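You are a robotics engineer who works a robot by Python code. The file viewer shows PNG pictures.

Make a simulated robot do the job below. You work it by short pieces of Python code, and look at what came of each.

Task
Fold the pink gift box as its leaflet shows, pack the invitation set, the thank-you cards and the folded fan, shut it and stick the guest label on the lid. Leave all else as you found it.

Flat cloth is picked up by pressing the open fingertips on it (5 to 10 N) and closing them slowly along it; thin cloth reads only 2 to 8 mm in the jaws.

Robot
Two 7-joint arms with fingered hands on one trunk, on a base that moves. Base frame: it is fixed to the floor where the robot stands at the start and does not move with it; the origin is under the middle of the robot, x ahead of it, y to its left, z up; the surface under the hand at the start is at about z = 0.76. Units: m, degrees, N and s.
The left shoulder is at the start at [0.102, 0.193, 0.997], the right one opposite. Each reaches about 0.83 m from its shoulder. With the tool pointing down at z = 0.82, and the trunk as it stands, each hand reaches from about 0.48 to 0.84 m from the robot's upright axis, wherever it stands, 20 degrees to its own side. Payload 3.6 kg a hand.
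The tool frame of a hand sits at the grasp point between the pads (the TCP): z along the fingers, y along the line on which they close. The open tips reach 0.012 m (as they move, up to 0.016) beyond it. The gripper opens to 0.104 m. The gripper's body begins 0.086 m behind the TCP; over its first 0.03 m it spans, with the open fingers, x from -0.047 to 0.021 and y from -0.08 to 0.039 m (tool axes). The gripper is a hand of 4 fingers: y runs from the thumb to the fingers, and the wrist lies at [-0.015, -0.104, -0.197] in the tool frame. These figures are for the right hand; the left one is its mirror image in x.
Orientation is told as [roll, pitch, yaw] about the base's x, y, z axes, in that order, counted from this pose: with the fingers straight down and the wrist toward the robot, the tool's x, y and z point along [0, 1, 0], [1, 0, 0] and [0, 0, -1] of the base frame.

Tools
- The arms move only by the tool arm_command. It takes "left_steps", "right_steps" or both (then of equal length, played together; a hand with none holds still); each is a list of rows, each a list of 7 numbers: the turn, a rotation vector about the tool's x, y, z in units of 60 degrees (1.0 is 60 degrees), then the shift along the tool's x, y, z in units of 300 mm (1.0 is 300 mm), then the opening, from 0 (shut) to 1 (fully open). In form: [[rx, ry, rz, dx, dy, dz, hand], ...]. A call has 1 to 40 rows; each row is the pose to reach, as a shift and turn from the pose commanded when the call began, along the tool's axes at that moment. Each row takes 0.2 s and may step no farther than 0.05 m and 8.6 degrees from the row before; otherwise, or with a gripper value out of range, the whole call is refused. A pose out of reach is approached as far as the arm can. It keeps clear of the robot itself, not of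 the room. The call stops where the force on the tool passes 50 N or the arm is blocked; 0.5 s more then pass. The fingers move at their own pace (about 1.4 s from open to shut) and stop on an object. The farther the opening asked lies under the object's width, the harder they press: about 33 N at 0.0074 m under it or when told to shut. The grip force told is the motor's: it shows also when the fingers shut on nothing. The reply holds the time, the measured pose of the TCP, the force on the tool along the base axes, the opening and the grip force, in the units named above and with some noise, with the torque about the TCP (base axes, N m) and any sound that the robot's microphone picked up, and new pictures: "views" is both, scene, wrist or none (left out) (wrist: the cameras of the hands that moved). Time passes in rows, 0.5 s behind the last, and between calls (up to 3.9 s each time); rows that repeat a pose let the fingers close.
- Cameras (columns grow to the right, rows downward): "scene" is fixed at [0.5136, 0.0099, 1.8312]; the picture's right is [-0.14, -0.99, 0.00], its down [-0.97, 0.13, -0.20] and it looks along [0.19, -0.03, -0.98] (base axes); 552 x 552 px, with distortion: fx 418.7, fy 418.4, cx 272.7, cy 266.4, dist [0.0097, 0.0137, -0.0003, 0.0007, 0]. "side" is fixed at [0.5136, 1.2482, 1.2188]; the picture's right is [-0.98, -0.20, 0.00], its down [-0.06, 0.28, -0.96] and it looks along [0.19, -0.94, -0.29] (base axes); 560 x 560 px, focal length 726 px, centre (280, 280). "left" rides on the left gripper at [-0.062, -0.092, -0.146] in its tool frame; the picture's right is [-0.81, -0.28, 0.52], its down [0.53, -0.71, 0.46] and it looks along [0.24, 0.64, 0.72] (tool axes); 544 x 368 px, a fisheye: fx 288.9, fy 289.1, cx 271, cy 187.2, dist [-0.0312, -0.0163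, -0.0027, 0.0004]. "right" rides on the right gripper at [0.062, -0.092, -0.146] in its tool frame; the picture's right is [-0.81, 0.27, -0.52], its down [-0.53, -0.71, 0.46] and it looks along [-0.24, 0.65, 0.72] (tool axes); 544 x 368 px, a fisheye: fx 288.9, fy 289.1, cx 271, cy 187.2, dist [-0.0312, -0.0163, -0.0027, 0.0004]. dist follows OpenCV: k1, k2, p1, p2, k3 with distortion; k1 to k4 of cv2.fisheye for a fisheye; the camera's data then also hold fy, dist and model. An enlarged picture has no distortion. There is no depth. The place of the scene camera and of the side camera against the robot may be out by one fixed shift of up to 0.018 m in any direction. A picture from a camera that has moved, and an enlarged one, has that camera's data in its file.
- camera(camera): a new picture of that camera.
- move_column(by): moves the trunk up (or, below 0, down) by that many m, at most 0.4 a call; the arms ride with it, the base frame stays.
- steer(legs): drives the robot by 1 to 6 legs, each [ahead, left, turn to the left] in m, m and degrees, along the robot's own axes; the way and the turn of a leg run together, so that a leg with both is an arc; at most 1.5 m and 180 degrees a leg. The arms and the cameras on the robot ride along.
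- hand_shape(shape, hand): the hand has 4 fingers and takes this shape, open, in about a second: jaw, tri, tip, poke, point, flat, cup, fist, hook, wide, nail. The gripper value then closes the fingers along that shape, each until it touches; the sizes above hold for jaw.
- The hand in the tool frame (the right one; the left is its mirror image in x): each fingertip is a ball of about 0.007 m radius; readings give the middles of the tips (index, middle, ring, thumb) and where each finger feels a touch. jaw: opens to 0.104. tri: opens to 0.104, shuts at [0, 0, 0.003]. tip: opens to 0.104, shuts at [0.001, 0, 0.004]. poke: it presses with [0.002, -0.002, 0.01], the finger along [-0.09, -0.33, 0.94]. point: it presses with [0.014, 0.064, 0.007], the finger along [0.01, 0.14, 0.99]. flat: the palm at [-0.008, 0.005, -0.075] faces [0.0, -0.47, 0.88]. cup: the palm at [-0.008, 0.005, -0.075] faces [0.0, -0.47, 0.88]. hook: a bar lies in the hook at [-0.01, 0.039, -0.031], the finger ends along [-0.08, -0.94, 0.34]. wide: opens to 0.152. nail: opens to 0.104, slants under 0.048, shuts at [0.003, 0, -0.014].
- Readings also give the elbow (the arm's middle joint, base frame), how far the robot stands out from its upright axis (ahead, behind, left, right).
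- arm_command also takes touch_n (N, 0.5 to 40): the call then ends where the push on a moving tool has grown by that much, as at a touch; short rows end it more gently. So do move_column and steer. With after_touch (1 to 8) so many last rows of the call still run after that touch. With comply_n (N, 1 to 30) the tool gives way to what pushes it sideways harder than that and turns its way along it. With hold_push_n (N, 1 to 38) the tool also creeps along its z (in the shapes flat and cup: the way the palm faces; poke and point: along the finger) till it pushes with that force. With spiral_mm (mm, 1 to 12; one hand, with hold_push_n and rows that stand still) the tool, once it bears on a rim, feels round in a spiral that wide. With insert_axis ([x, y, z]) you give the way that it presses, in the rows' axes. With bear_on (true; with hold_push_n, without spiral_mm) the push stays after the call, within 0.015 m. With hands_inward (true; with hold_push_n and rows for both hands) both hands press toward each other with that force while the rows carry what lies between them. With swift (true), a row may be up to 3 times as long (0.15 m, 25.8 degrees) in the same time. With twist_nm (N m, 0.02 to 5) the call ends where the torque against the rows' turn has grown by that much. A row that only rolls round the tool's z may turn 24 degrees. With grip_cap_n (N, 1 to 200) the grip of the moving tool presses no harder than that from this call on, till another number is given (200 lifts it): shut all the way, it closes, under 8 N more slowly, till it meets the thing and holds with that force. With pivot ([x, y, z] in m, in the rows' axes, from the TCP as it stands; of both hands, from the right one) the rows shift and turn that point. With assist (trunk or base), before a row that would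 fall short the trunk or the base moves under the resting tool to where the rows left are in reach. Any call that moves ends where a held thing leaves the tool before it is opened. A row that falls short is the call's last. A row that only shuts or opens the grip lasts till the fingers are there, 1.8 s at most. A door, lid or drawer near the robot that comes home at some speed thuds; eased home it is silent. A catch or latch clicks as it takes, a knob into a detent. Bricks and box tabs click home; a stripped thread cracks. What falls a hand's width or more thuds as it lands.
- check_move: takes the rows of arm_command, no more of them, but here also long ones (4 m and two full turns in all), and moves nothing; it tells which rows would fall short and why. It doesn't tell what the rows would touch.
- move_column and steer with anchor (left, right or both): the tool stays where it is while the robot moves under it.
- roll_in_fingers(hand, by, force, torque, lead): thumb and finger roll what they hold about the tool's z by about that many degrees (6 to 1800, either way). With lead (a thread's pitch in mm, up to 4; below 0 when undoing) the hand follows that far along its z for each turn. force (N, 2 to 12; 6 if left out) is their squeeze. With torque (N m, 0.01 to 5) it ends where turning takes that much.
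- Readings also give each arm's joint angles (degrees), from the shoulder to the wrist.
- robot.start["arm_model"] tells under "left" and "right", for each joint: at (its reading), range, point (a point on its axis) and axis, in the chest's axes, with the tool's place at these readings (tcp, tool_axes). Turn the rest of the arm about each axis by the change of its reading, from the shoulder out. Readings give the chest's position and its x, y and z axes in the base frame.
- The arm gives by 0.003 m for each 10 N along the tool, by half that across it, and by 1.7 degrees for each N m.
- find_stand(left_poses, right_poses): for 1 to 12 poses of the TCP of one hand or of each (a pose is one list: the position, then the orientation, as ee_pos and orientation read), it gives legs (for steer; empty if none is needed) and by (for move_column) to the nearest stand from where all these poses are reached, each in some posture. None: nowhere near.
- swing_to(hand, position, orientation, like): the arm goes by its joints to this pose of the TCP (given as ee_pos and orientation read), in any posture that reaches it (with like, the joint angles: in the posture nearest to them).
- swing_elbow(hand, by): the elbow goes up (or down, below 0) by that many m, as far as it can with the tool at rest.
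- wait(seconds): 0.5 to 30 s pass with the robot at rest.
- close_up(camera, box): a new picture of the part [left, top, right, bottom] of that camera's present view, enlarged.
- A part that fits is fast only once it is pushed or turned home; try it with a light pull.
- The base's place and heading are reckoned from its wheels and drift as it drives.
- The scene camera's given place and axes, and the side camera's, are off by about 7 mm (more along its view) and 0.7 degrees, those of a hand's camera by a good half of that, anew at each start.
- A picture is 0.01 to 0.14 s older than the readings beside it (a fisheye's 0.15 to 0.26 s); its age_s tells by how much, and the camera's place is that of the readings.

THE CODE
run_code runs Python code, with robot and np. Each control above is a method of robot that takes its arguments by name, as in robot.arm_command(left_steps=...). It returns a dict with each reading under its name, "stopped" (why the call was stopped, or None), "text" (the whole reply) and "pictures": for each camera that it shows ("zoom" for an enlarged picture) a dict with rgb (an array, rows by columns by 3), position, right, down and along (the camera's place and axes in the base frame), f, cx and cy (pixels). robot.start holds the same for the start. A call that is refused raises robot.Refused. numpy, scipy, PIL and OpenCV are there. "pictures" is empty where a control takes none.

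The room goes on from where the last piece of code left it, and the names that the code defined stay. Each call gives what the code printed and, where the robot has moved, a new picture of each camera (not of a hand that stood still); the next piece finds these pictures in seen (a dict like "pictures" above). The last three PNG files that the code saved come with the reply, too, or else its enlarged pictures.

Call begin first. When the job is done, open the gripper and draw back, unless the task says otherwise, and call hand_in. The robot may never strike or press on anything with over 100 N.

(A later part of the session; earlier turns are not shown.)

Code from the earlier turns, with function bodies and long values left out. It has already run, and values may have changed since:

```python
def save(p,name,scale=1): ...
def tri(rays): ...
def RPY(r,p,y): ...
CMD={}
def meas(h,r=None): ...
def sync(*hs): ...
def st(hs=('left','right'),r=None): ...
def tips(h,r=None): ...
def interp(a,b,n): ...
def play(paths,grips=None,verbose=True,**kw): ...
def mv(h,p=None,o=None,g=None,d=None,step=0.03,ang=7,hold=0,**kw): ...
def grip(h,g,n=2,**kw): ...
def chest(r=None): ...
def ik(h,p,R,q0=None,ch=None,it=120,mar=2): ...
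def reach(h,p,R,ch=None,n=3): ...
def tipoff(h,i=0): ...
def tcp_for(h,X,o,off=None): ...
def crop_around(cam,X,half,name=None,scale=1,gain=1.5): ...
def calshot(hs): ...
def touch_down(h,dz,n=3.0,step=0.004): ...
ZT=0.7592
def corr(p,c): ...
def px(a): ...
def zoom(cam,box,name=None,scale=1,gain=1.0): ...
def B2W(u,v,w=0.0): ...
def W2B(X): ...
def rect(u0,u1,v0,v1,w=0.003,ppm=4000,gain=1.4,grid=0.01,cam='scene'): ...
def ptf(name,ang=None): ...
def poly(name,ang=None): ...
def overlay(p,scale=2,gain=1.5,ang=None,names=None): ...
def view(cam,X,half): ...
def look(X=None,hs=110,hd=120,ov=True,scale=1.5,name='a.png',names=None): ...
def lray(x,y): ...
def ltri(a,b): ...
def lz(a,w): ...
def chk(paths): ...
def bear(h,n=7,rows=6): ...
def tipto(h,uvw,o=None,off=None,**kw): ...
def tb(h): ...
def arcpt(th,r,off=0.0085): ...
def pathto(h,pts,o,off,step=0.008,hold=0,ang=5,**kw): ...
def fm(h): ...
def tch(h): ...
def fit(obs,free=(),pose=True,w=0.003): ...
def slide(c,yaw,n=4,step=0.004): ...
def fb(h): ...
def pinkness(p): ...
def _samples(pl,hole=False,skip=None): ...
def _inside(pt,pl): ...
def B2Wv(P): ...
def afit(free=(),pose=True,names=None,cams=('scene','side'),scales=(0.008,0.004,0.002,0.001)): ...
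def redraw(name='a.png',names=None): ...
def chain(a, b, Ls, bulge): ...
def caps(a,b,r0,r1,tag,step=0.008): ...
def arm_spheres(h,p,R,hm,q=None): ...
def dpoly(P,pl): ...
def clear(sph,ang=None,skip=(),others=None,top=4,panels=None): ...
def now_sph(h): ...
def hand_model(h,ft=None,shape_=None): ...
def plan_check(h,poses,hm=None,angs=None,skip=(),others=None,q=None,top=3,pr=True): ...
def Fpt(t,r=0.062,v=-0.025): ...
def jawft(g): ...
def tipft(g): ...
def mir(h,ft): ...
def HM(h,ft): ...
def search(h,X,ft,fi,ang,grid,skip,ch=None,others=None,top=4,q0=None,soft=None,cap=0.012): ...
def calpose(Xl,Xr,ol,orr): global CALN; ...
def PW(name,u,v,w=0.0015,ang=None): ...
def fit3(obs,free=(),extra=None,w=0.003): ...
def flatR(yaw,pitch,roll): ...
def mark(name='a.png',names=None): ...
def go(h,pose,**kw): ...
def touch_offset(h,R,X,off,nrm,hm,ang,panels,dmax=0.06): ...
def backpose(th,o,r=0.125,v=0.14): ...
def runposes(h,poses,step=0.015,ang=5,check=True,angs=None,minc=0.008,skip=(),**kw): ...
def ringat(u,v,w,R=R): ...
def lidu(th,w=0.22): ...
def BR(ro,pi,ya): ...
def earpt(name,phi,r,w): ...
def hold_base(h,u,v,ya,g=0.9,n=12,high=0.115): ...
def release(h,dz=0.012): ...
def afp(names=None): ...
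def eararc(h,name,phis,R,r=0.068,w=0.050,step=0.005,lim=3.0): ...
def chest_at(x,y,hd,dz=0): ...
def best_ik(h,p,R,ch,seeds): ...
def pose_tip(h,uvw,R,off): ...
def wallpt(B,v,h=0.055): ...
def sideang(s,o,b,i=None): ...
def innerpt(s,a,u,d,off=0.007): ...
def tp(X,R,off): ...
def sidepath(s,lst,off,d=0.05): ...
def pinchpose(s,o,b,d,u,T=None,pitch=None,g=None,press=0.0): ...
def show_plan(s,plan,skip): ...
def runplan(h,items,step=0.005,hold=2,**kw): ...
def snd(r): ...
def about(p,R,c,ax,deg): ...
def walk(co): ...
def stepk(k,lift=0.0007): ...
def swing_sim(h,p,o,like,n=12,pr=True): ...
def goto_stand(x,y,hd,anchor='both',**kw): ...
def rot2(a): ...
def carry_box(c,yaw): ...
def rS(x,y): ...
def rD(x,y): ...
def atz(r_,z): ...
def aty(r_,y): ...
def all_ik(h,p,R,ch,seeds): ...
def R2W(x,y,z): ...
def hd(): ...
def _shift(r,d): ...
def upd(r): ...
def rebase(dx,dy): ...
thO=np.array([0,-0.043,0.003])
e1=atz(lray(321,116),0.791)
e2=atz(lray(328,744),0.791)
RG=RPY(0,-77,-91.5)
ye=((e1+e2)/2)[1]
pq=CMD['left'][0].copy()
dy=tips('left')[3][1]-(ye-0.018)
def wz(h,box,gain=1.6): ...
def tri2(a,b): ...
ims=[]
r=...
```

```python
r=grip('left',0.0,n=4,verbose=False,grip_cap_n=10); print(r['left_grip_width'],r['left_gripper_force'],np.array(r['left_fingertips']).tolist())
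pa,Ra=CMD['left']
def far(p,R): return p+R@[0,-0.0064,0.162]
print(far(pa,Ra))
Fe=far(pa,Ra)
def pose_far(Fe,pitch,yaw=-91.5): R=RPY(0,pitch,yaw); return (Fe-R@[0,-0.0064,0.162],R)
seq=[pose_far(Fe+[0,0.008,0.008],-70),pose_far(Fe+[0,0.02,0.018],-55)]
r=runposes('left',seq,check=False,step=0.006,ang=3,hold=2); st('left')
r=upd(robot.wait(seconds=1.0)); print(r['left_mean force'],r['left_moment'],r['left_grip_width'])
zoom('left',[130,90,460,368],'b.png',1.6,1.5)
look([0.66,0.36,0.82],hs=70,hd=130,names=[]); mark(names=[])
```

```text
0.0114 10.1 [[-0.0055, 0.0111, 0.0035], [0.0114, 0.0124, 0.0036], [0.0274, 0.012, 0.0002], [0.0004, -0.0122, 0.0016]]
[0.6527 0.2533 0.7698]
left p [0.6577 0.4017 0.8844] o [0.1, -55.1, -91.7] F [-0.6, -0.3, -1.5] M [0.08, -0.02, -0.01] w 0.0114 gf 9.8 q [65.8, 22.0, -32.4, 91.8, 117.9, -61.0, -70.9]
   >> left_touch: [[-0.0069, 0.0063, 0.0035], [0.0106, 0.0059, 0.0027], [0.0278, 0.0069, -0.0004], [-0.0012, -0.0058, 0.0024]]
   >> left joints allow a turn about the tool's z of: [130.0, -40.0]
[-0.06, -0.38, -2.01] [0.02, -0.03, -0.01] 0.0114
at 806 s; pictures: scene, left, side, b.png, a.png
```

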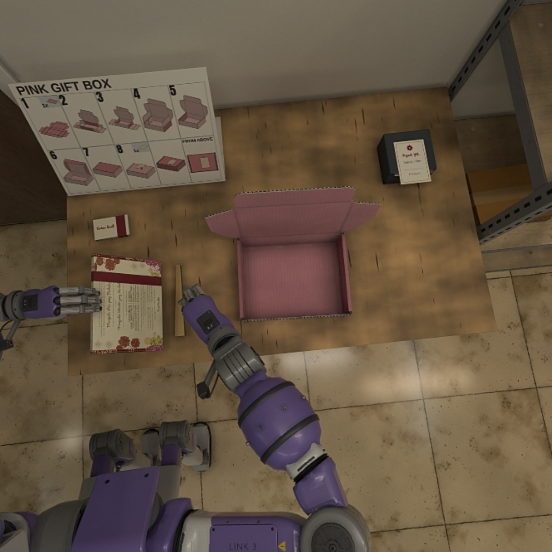

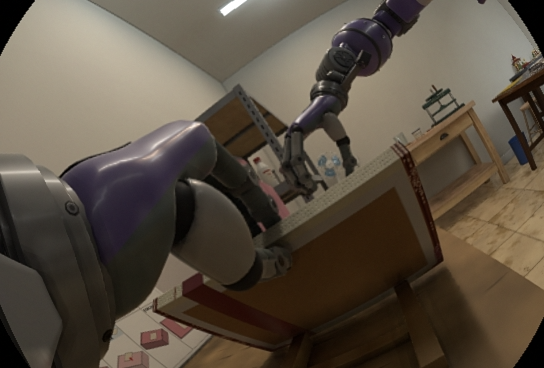

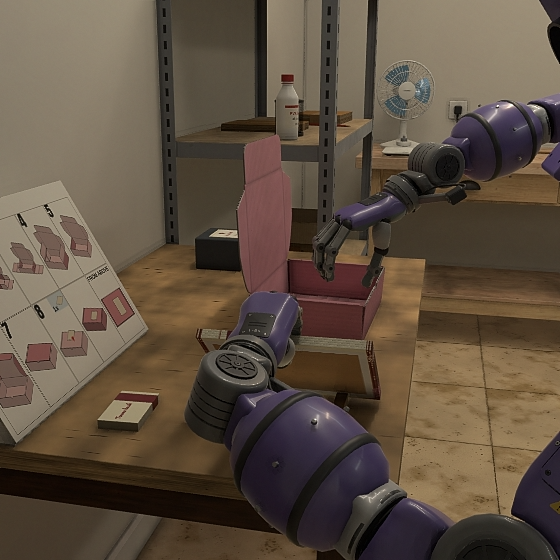

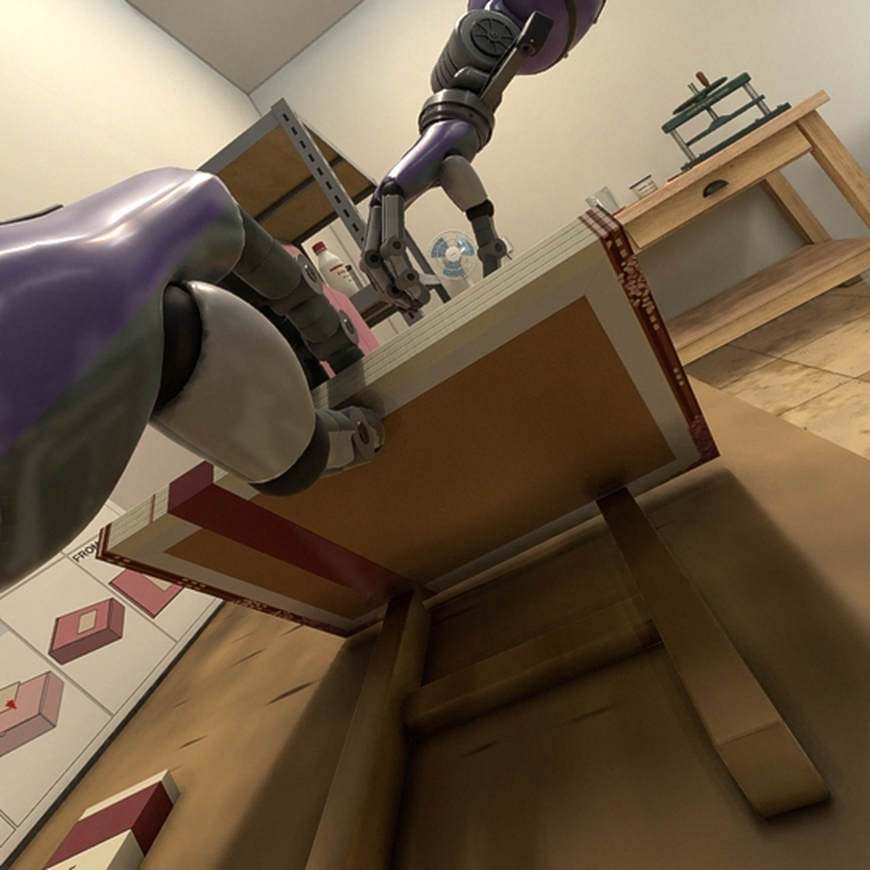

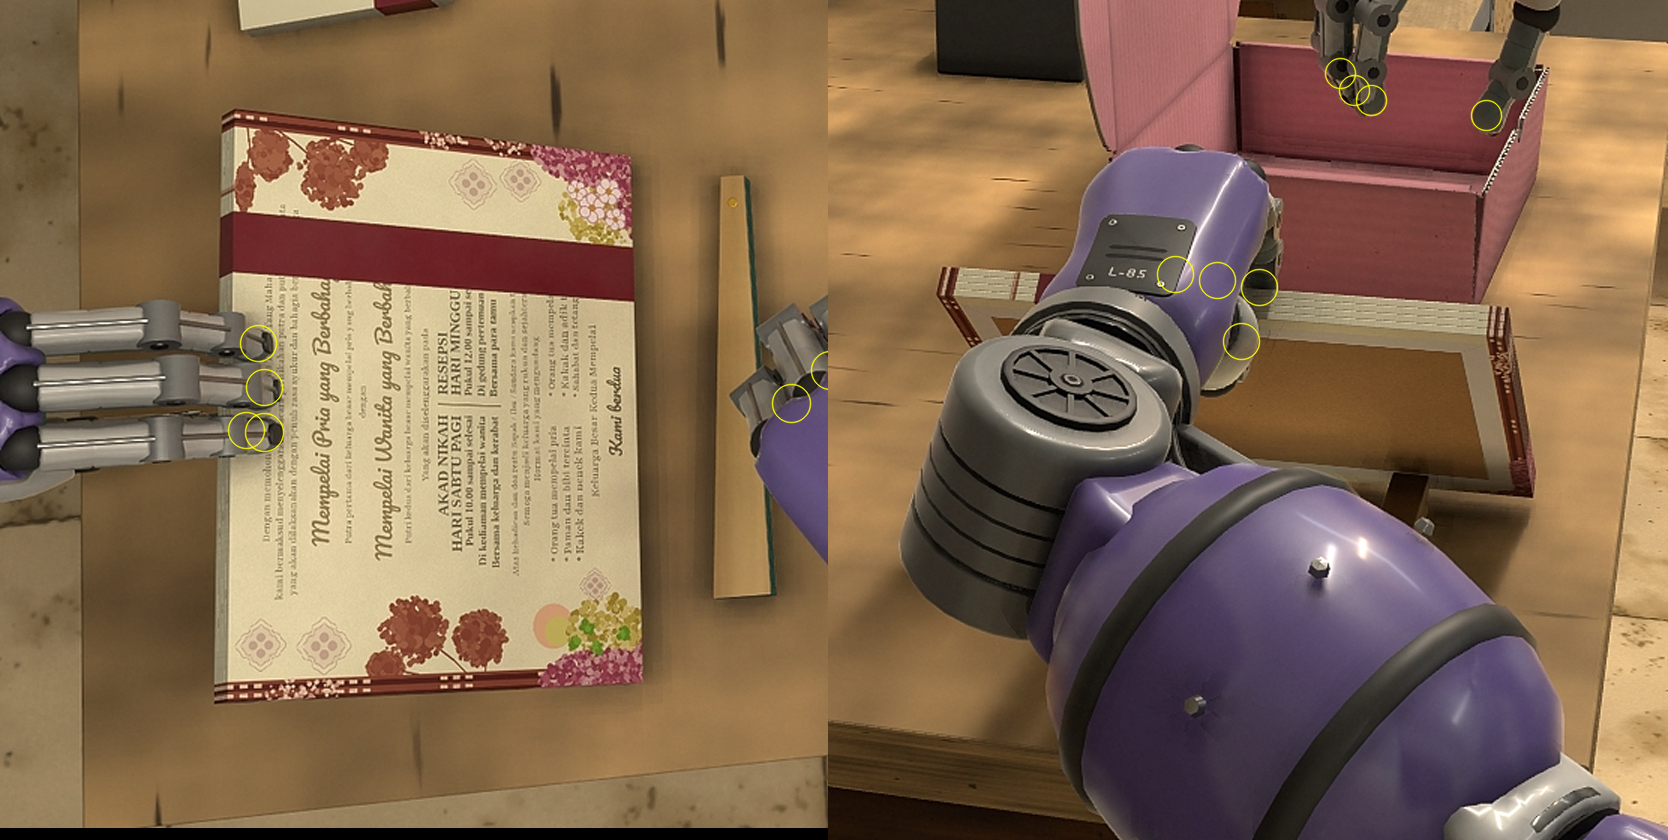

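```python
def inhand(h,X): p_,R_=meas(h); return (R_.T@(np.array(X)-p_)).round(4)
A_=tri2((235,109),(958,267)); B_=tri2((228,701),(1508,307)); print(A_,B_,inhand('left',A_),inhand('left',B_))
p_=meas('left')[0]
seq=[(np.array([0.6577,0.395,0.915]),RPY(0,-35,-91.5)),(np.array([0.6577,0.378,0.935]),RPY(0,-17,-91.5)),(np.array([0.6577,0.352,0.943]),RPY(0,-3,-91.5))]
for s_ in seq: print(far(*s_))
chk({'left':seq})
r=runposes('left',seq,check=False,step=0.006,ang=3,hold=2); st('left')
r=upd(robot.wait(seconds=1.0)); print(r['left_mean force'],r['left_moment'],r['left_grip_width'])
zoom('left',[130,90,460,368],'b.png',1.6,1.5)
look([0.66,0.36,0.86],hs=70,hd=130,names=[]); mark(names=[])
```

```text
[0.7757 0.3966 0.8926] [0.5538 0.4082 0.8969] [ 0.1182  0.0076 -0.0032] [-0.1039  0.0082 -0.0102]
[0.6554 0.3074 0.7786]
[0.6566 0.3368 0.7782]
[0.6576 0.3499 0.7809]
every row is in reach
left fingertips at the last pose, as now bent (base frame): [[0.649, 0.348, 0.941], [0.666, 0.346, 0.941], [0.683, 0.345, 0.944], [0.655, 0.371, 0.942]]
left p [0.6579 0.353  0.9443] o [-0.2, -2.6, -91.7] F [-0.7, -0.6, -2.4] M [0.0, -0.03, 0.02] w 0.0114 gf 10.1 q [108.1, 13.0, -59.4, 90.4, 88.3, -79.2, -20.9]
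   >> left_touch: [[-0.0062, 0.0047, 0.0036], [0.0106, 0.0044, 0.0029], [0.0283, 0.0049, 0.0018], [-0.0007, -0.0065, 0.0022]]
   >> left joints allow a turn about the tool's z of: [80.0, -180.0]
[0.11, -0.33, -2.2] [-0.01, -0.01, 0.01] 0.0115
at 811 s; pictures: scene, left, side, b.png, a.png
```

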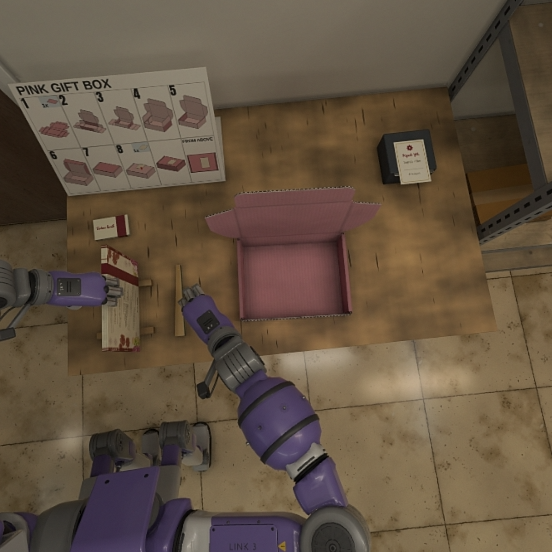

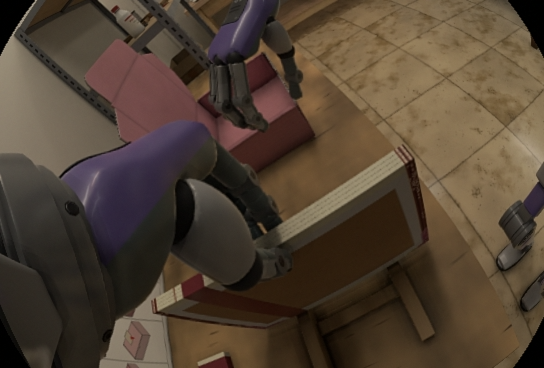

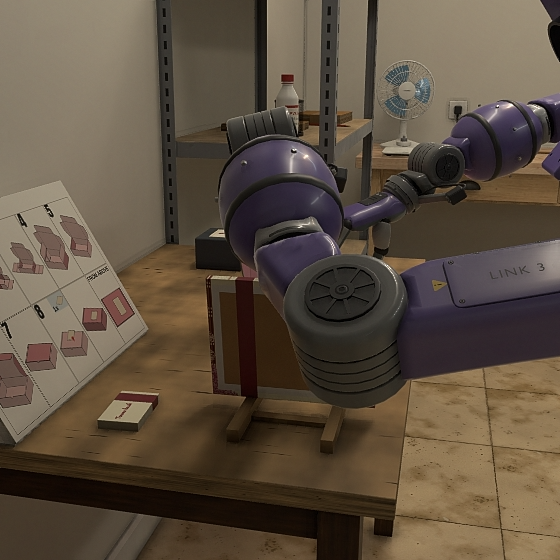

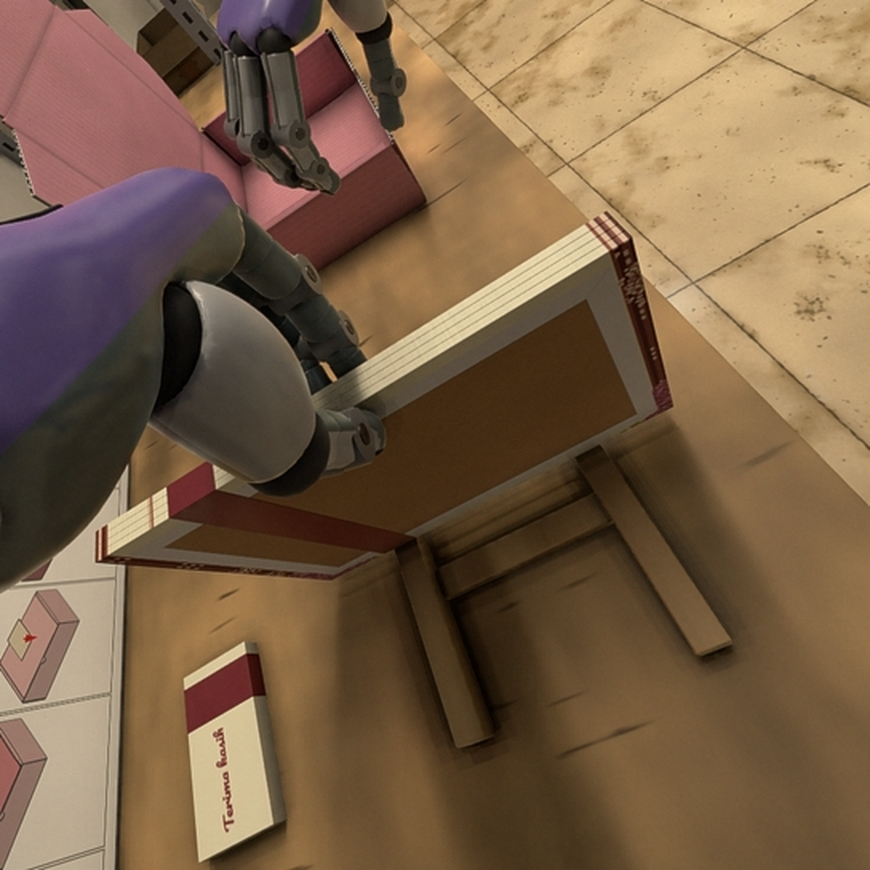

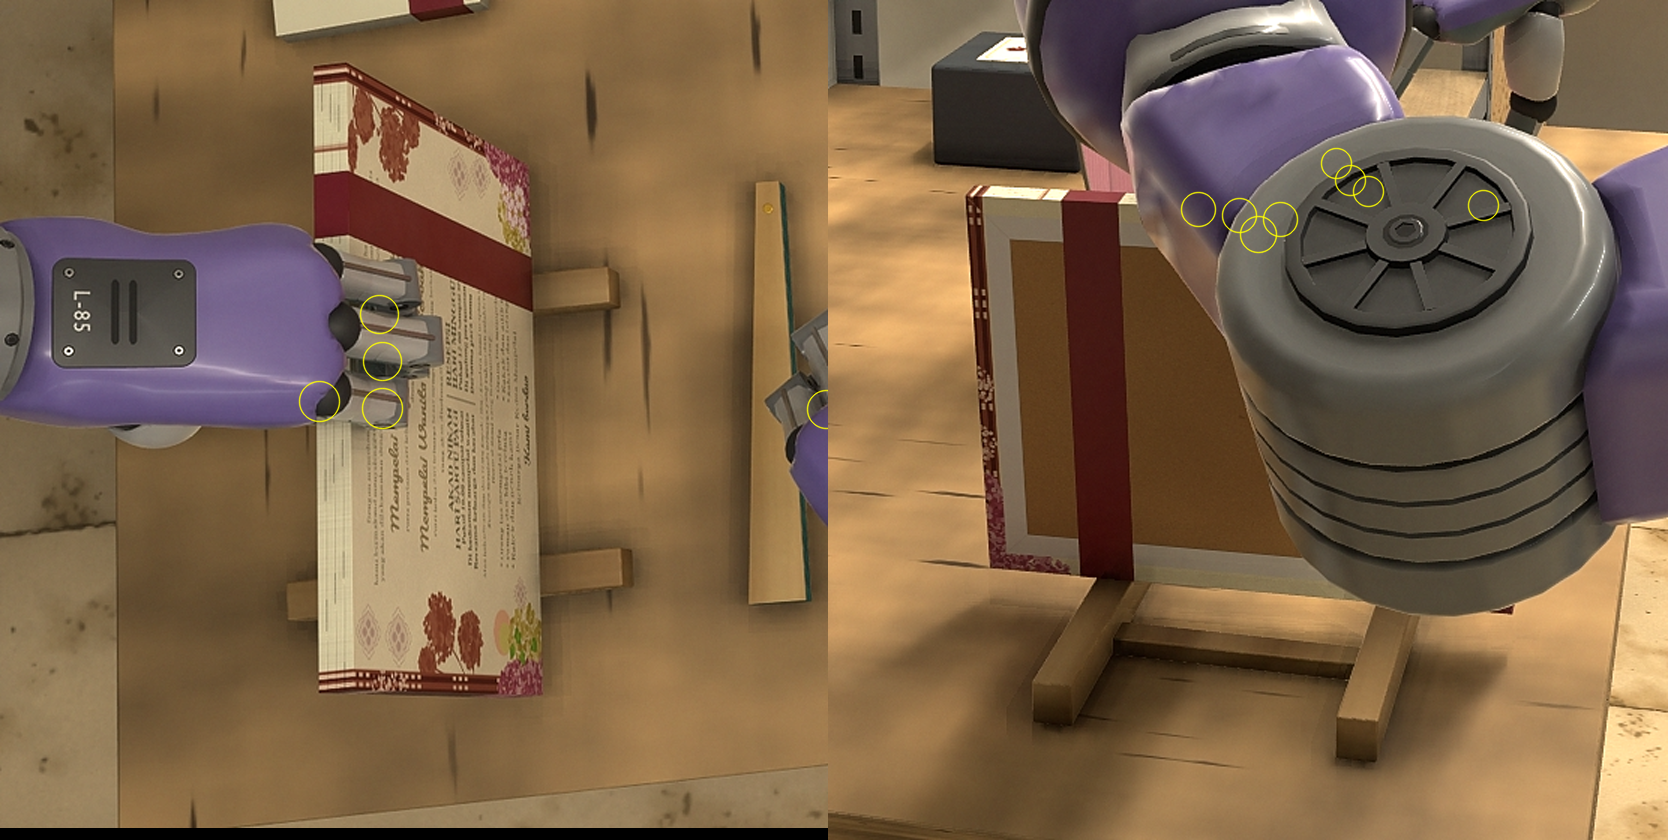

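```python
r=mv('left',d=[0,0,-0.012],step=0.002,touch_n=2.5); print(r['stopped'])
z0=meas('left')[0][2]
r=grip('left',0.17,n=3,verbose=False); print(r['left_grip_width'],tch('left'))
sync('left')
r=mv('left',np.r_[CMD['left'][0][:2],0.778+0.171-0.014],RPY(0,-2,-91.5),step=0.003,hold=1); 
r=grip('left',0.0,n=5,verbose=False,grip_cap_n=12); print(r['left_grip_width'],r['left_gripper_force'],tch('left'))
r=mv('left',d=[0,0,0.03],step=0.005,hold=2,verbose=False)
r=upd(robot.wait(seconds=1.0)); print(r['left_mean force'],r['left_moment'],r['left_grip_width'])
pw=zoom('left',[130,90,460,368],'b.png',1.6,1.5)
look([0.66,0.36,0.88],hs=70,hd=130,names=[]); mark(names=[])
```

```text
[left off by 0.0124 m 0.5 deg]
left p [0.6575 0.3532 0.9433] o [-0.2, -2.6, -91.7] F [-0.2, -0.2, -1.7] M [-0.01, 0.0, 0.01] w 0.0114 gf 9.7 q [107.9, 12.9, -59.4, 90.4, 88.1, -79.1, -20.8]
   >> left_touch: [[-0.0056, 0.0065, 0.0028], [0.0096, 0.0055, 0.003], [0.0275, 0.004, 0.0009], [-0.0006, -0.006, 0.002]]
   >> left joints allow a turn about the tool's z of: [80.0, -180.0]
   >> stopped in row 4 (left hand): the force on the tool changed by as much as was asked; the commanded pose now lies on the row's line, as far along as the tool got
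STOPPED stopped in row 4 (left hand): the force on the tool changed by as much as was asked; the commanded pose now lies on the row's line, as far along as the tool got
stopped in row 4 (left hand): the force on the tool changed by as much as was asked; the commanded pose now lies on the row's line, as far along as the tool got
0.0186 None
left p [0.6563 0.3533 0.9332] o [-0.1, -2.3, -91.1] F [0.2, 0.2, -0.9] M [0.01, 0.05, 0.0] w 0.0191 gf 0.1 q [107.1, 13.2, -60.0, 90.9, 87.1, -78.6, -20.5]
   >> left joints allow a turn about the tool's z of: [80.0, -180.0]
0.0097 12.6 [[-0.0056, 0.0073, 0.0039], [0.0107, 0.0051, 0.0034], [0.0271, 0.004, 0.0011], [0.0, -0.006, 0.0017]]
[-0.01, 0.21, -2.37] [0.02, 0.01, 0.0] 0.009
at 820 s; pictures: scene, left, side, b.png, a.png
```

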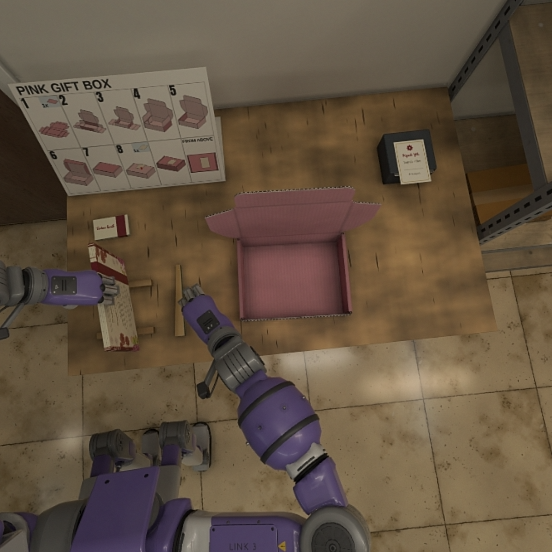

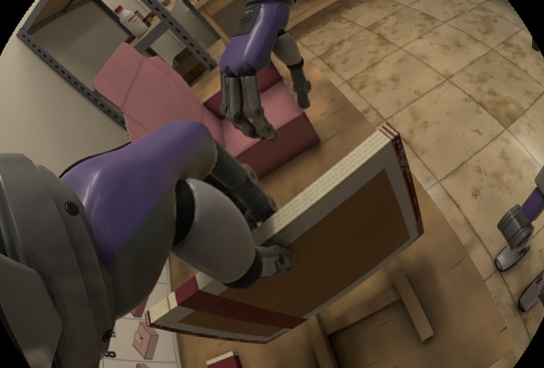

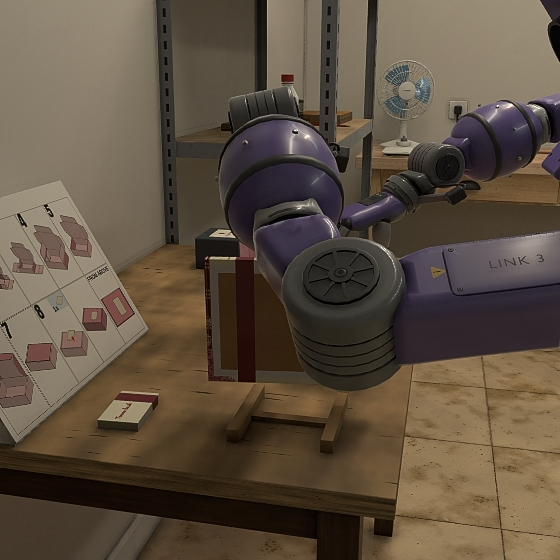

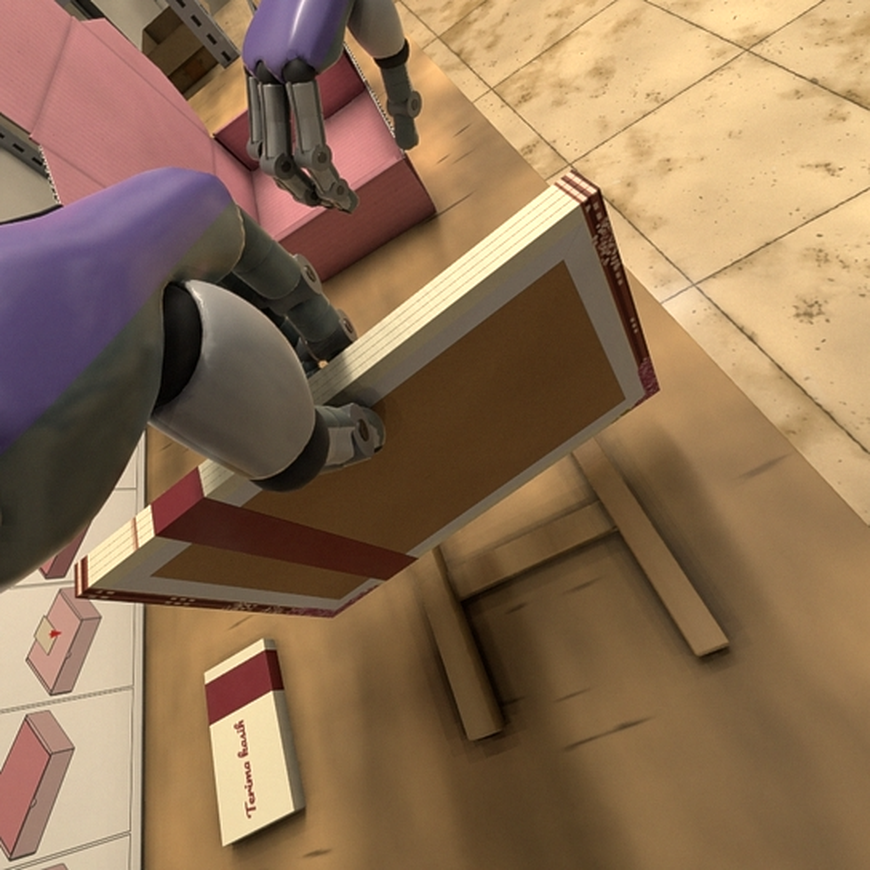

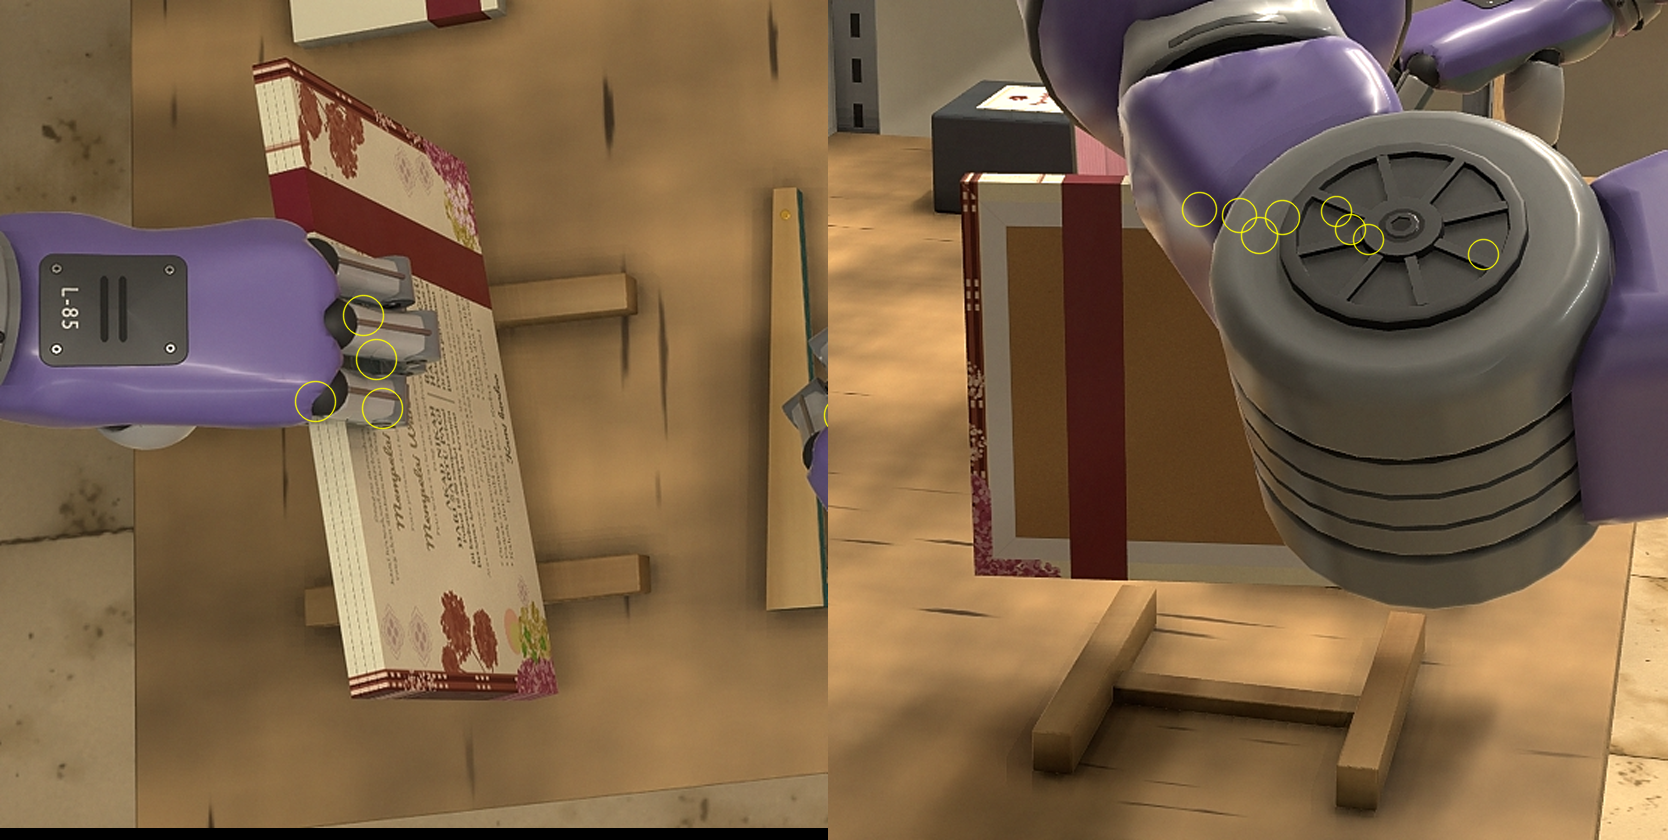

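```python
mv('left',d=[0,0,-0.027],step=0.005,hold=1,verbose=False)
r=grip('left',0.075,n=5,verbose=False); print(r['left_grip_width'],r['left_gripper_force'],np.array(r['left_fingertips']).tolist(),fb('left'))
r=mv('left',d=[0,0,0.02],step=0.005,hold=2,verbose=False)
r=upd(robot.wait(seconds=1.0)); print(r['left_mean force'],r['left_grip_width'],r['left_gripper_force'],np.array(r['left_fingertips']).tolist())
pw=zoom('left',[130,90,460,368],'b.png',1.6,1.5)
look([0.66,0.36,0.88],hs=70,hd=130,names=[]); mark(names=[])
```

```text
0.0076 4.5 [[-0.0059, 0.012, 0.0033], [0.0112, 0.0097, 0.004], [0.0277, 0.0066, 0.0002], [-0.0013, -0.0115, 0.0037]] [-0.  -0.1 -0.9]
[-0.22, 0.21, -2.17] 0.0074 3.2 [[-0.0056, 0.0128, 0.0041], [0.0113, 0.0098, 0.0046], [0.0272, 0.0069, 0.0008], [-0.0013, -0.0115, 0.0037]]
at 826 s; pictures: scene, left, side, b.png, a.png
```

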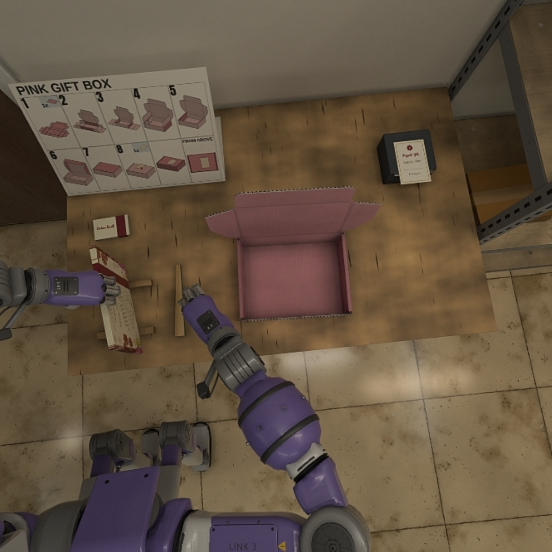

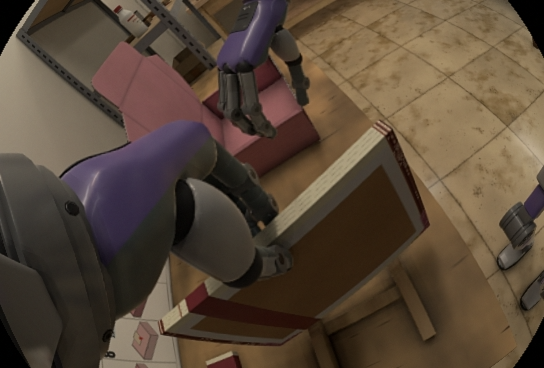

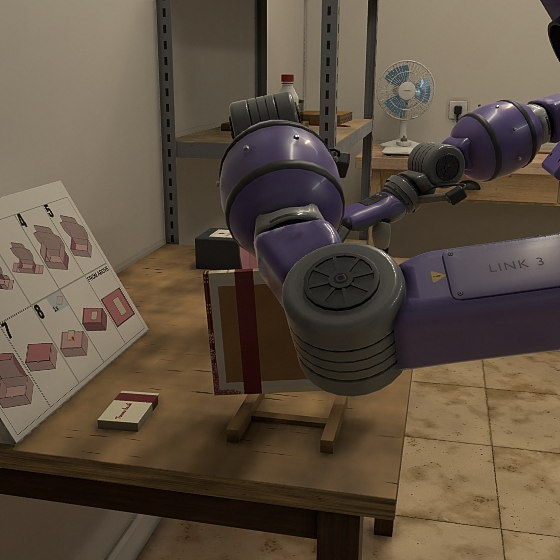

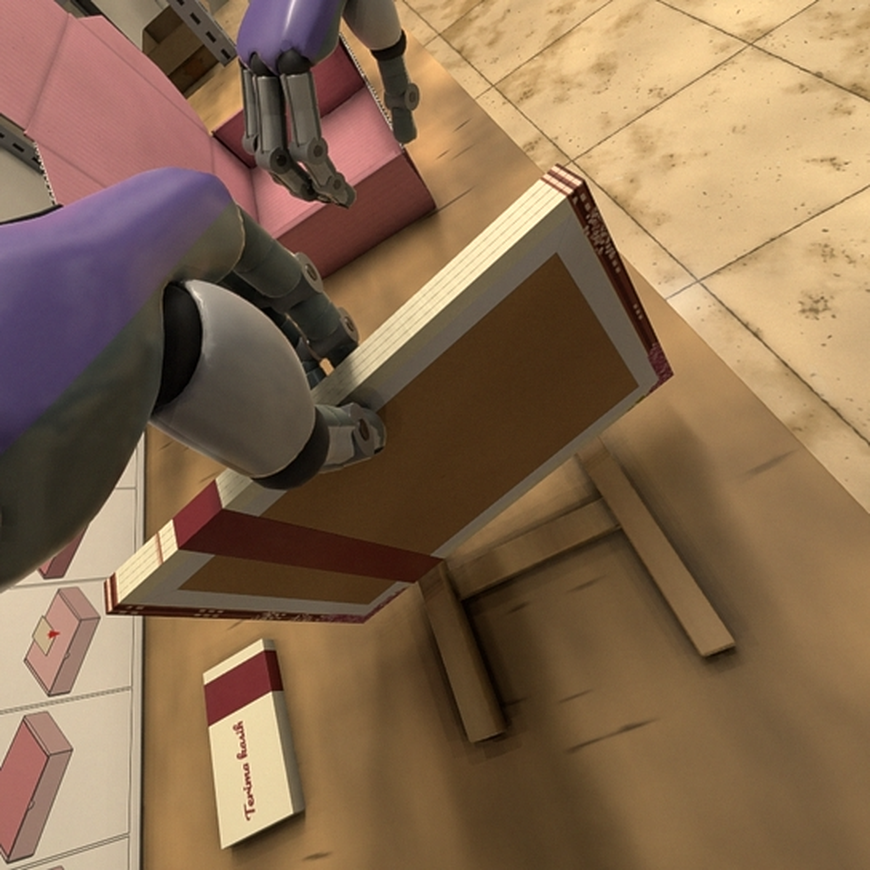

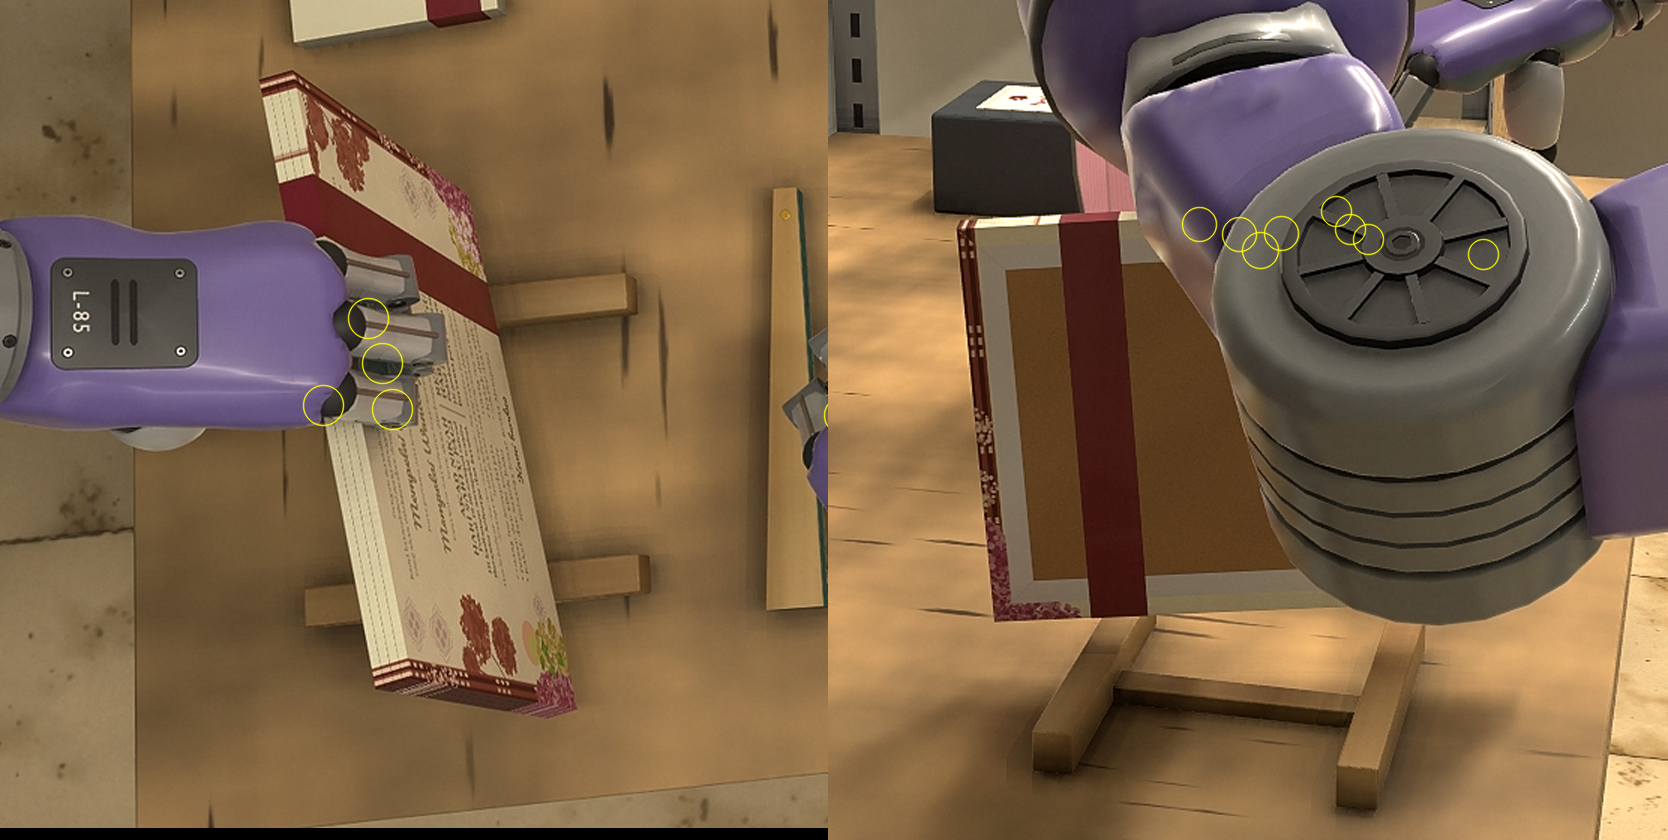

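```python
sync('left')
r=mv('left',np.r_[CMD['left'][0][:2],0.9355],step=0.002,hold=1); 
r=upd(robot.wait(seconds=0.5)); print(r['left_mean force'])
r=grip('left',0.2,n=3,verbose=False); print(r['left_grip_width'],tch('left'),np.array(r['left_fingertips']).tolist())
look([0.66,0.36,0.88],hs=70,hd=130,names=[]); mark(names=[])
```

```text
[left off by 0.0186 m 1.3 deg]
left p [0.6566 0.3515 0.954 ] o [1.1, -3.4, -91.2] F [2.6, 0.9, 33.9] M [-0.04, 0.01, -0.01] w 0.0093 gf 5.1 q [108.2, 12.7, -58.0, 91.2, 87.1, -79.6, -19.9]
   >> left_touch: [[-0.006, 0.0084, 0.0066], [0.0096, 0.0055, 0.0063], -, [0.0017, -0.004, 0.0067]]
   >> left joints allow a turn about the tool's z of: [90.0, -180.0]
[3.04, 1.75, 33.24]
0.0219 [None, None, None, [-0.0037, -0.0226, 0.0124]] [[-0.0059, 0.0169, 0.0038], [0.011, 0.0179, 0.0043], [0.027, 0.0182, -0.0001], [-0.0015, -0.019, 0.0029]]
at 833 s; pictures: scene, left, side, a.png
```

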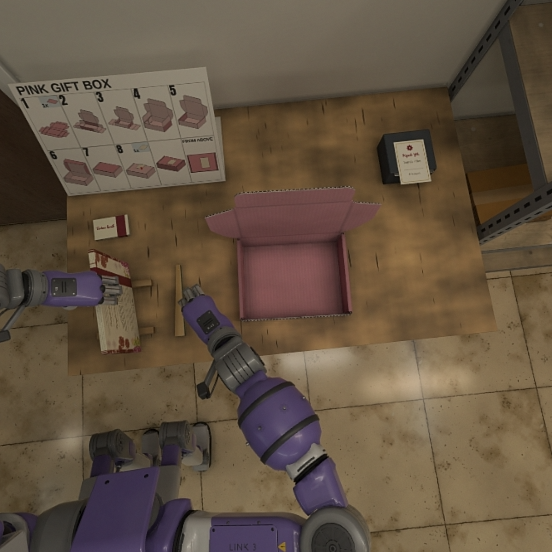

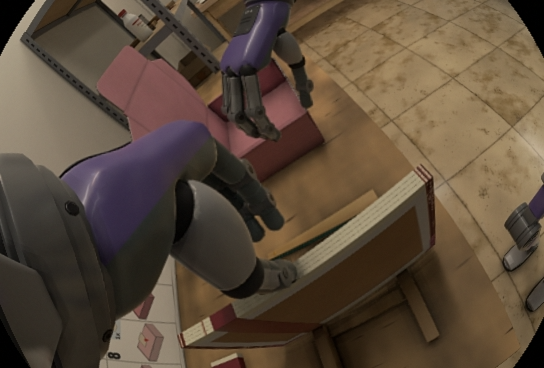

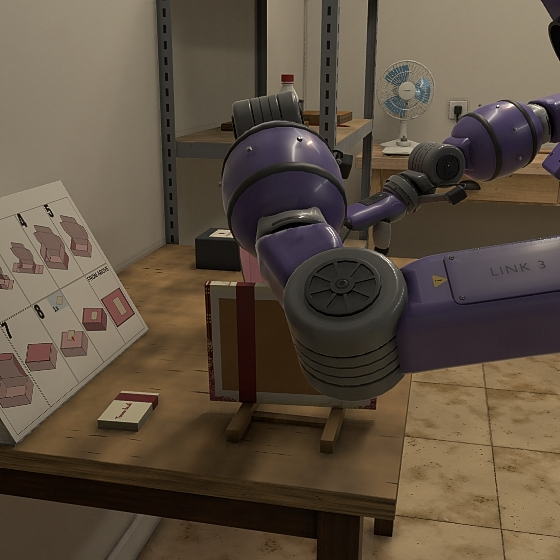

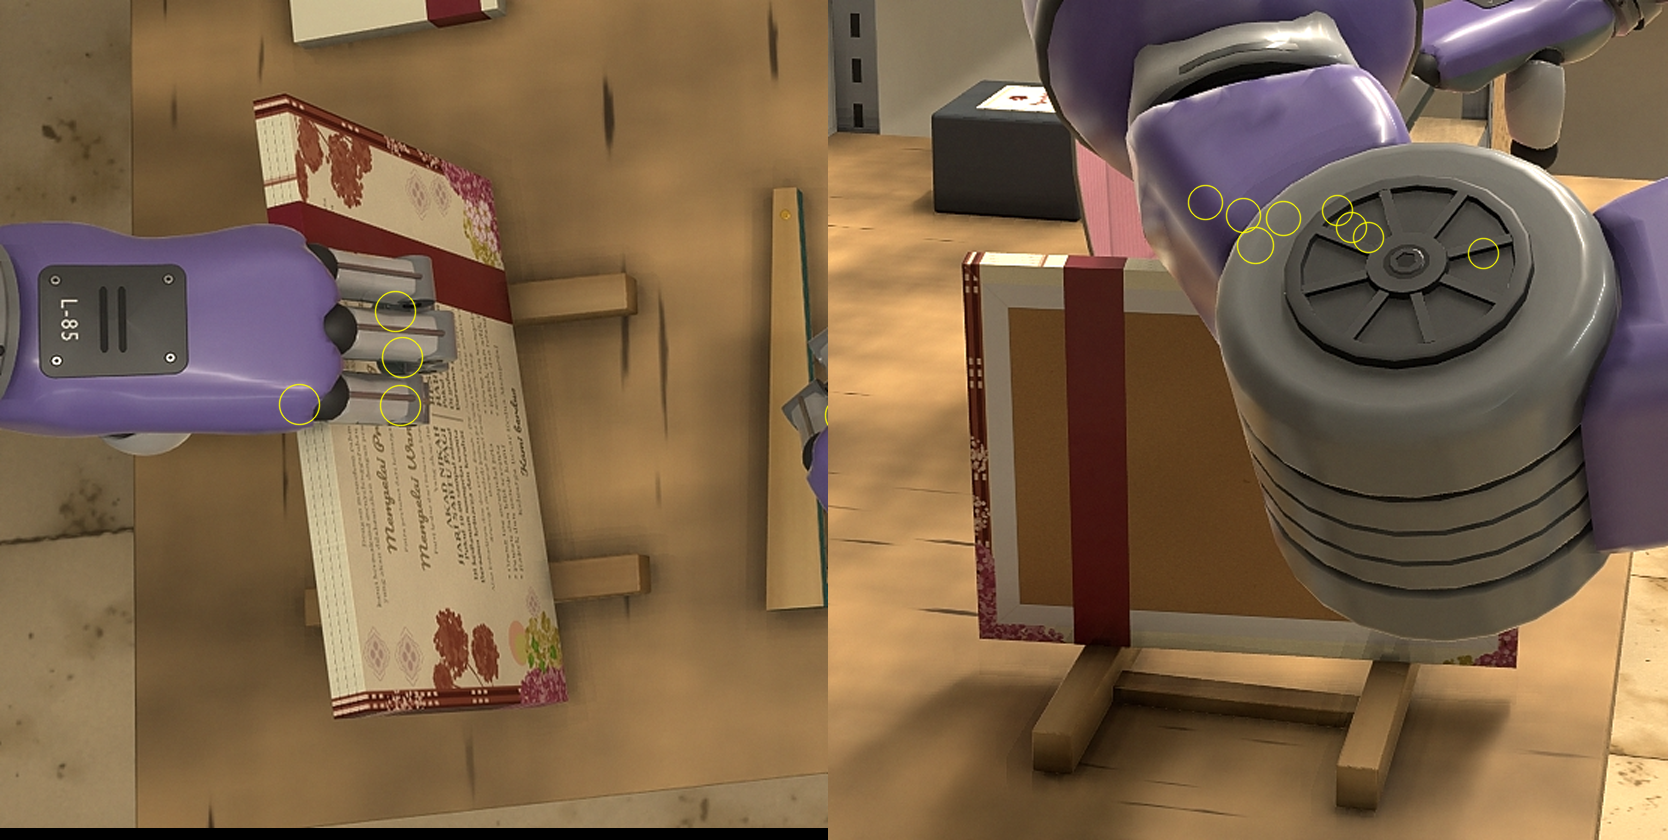

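```python
r=upd(robot.wait(seconds=0.5)); st('left'); print(r['left_mean force'],tips('left'))
tf=tri2((253,102),(964,262)); print('top far back',tf)
print('top near back',atz(lray(334,717),tf[2]))
print('bottom back far',atz(lray(980,637),0.7783),'near',atz(lray(1516,667),0.7783))
print('bottom face far',atz(lray(490,178),0.7795),'near',atz(lray(567,701),0.7795))
p_,R_=meas('left'); print('contact',p_+R_@np.array(tch('left')[3]))
```

```text
left p [0.6577 0.3519 0.9628] o [1.2, -3.5, -91.1] F [-0.7, 0.8, 3.4] M [0.09, 0.03, 0.0] w 0.0214 gf 0.1 q [108.8, 12.6, -57.4, 91.4, 87.2, -80.1, -19.4]
   >> left_touch: [-, -, -, [-0.0041, -0.0211, 0.0126]]
[-1.36, 0.4, 4.19] [[0.6516 0.3349 0.9599]
 [0.6684 0.3336 0.9598]
 [0.6843 0.3333 0.9646]
 [0.6588 0.3702 0.9592]]
top far back [0.771  0.3865 0.949 ]
top near back [0.5474 0.3678 0.949 ]
bottom back far [0.7729 0.3697 0.7783] near [0.5487 0.3512 0.7783]
bottom face far [0.7744 0.3583 0.7795] near [0.5486 0.34   0.7795]
contact [0.6543 0.3723 0.9489]
at 833 s; pictures: scene, side
```

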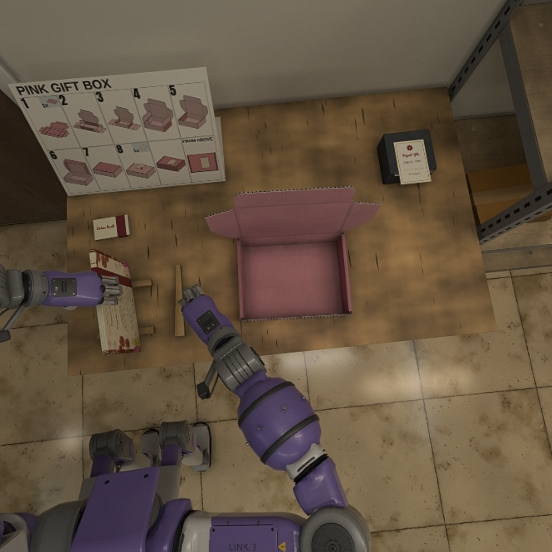

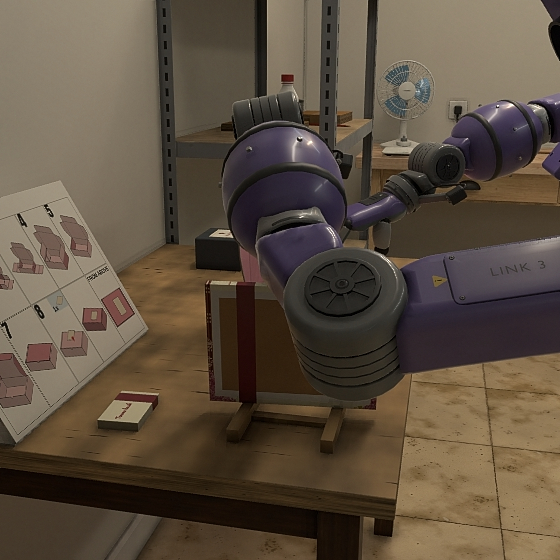

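```python
sync('left'); c=CMD['left']; tgt=(c[0]+[0.0014,-0.0165,0],c[1])
r=play({'left':interp(c,tgt,8)+[tgt]*2},hold_push_n=4); print(r['left_mean force'] if 'left_mean force' in r else '')
look([0.66,0.36,0.88],hs=70,hd=130,names=[]); mark(names=[])
```

```text
left p [0.6585 0.3364 0.9618] o [0.4, -2.2, -91.6] F [-0.3, 0.0, 4.0] M [0.07, 0.03, 0.01] w 0.0219 gf 0.0 q [110.1, 9.1, -58.4, 87.3, 87.1, -80.9, -19.7]
   >> left_touch: [-, -, -, [-0.0031, -0.022, 0.0118]]
   >> left joints allow a turn about the tool's z of: [70.0, -160.0]
[-0.44, 0.01, 3.86]
at 835 s; pictures: scene, left, side, a.png
```

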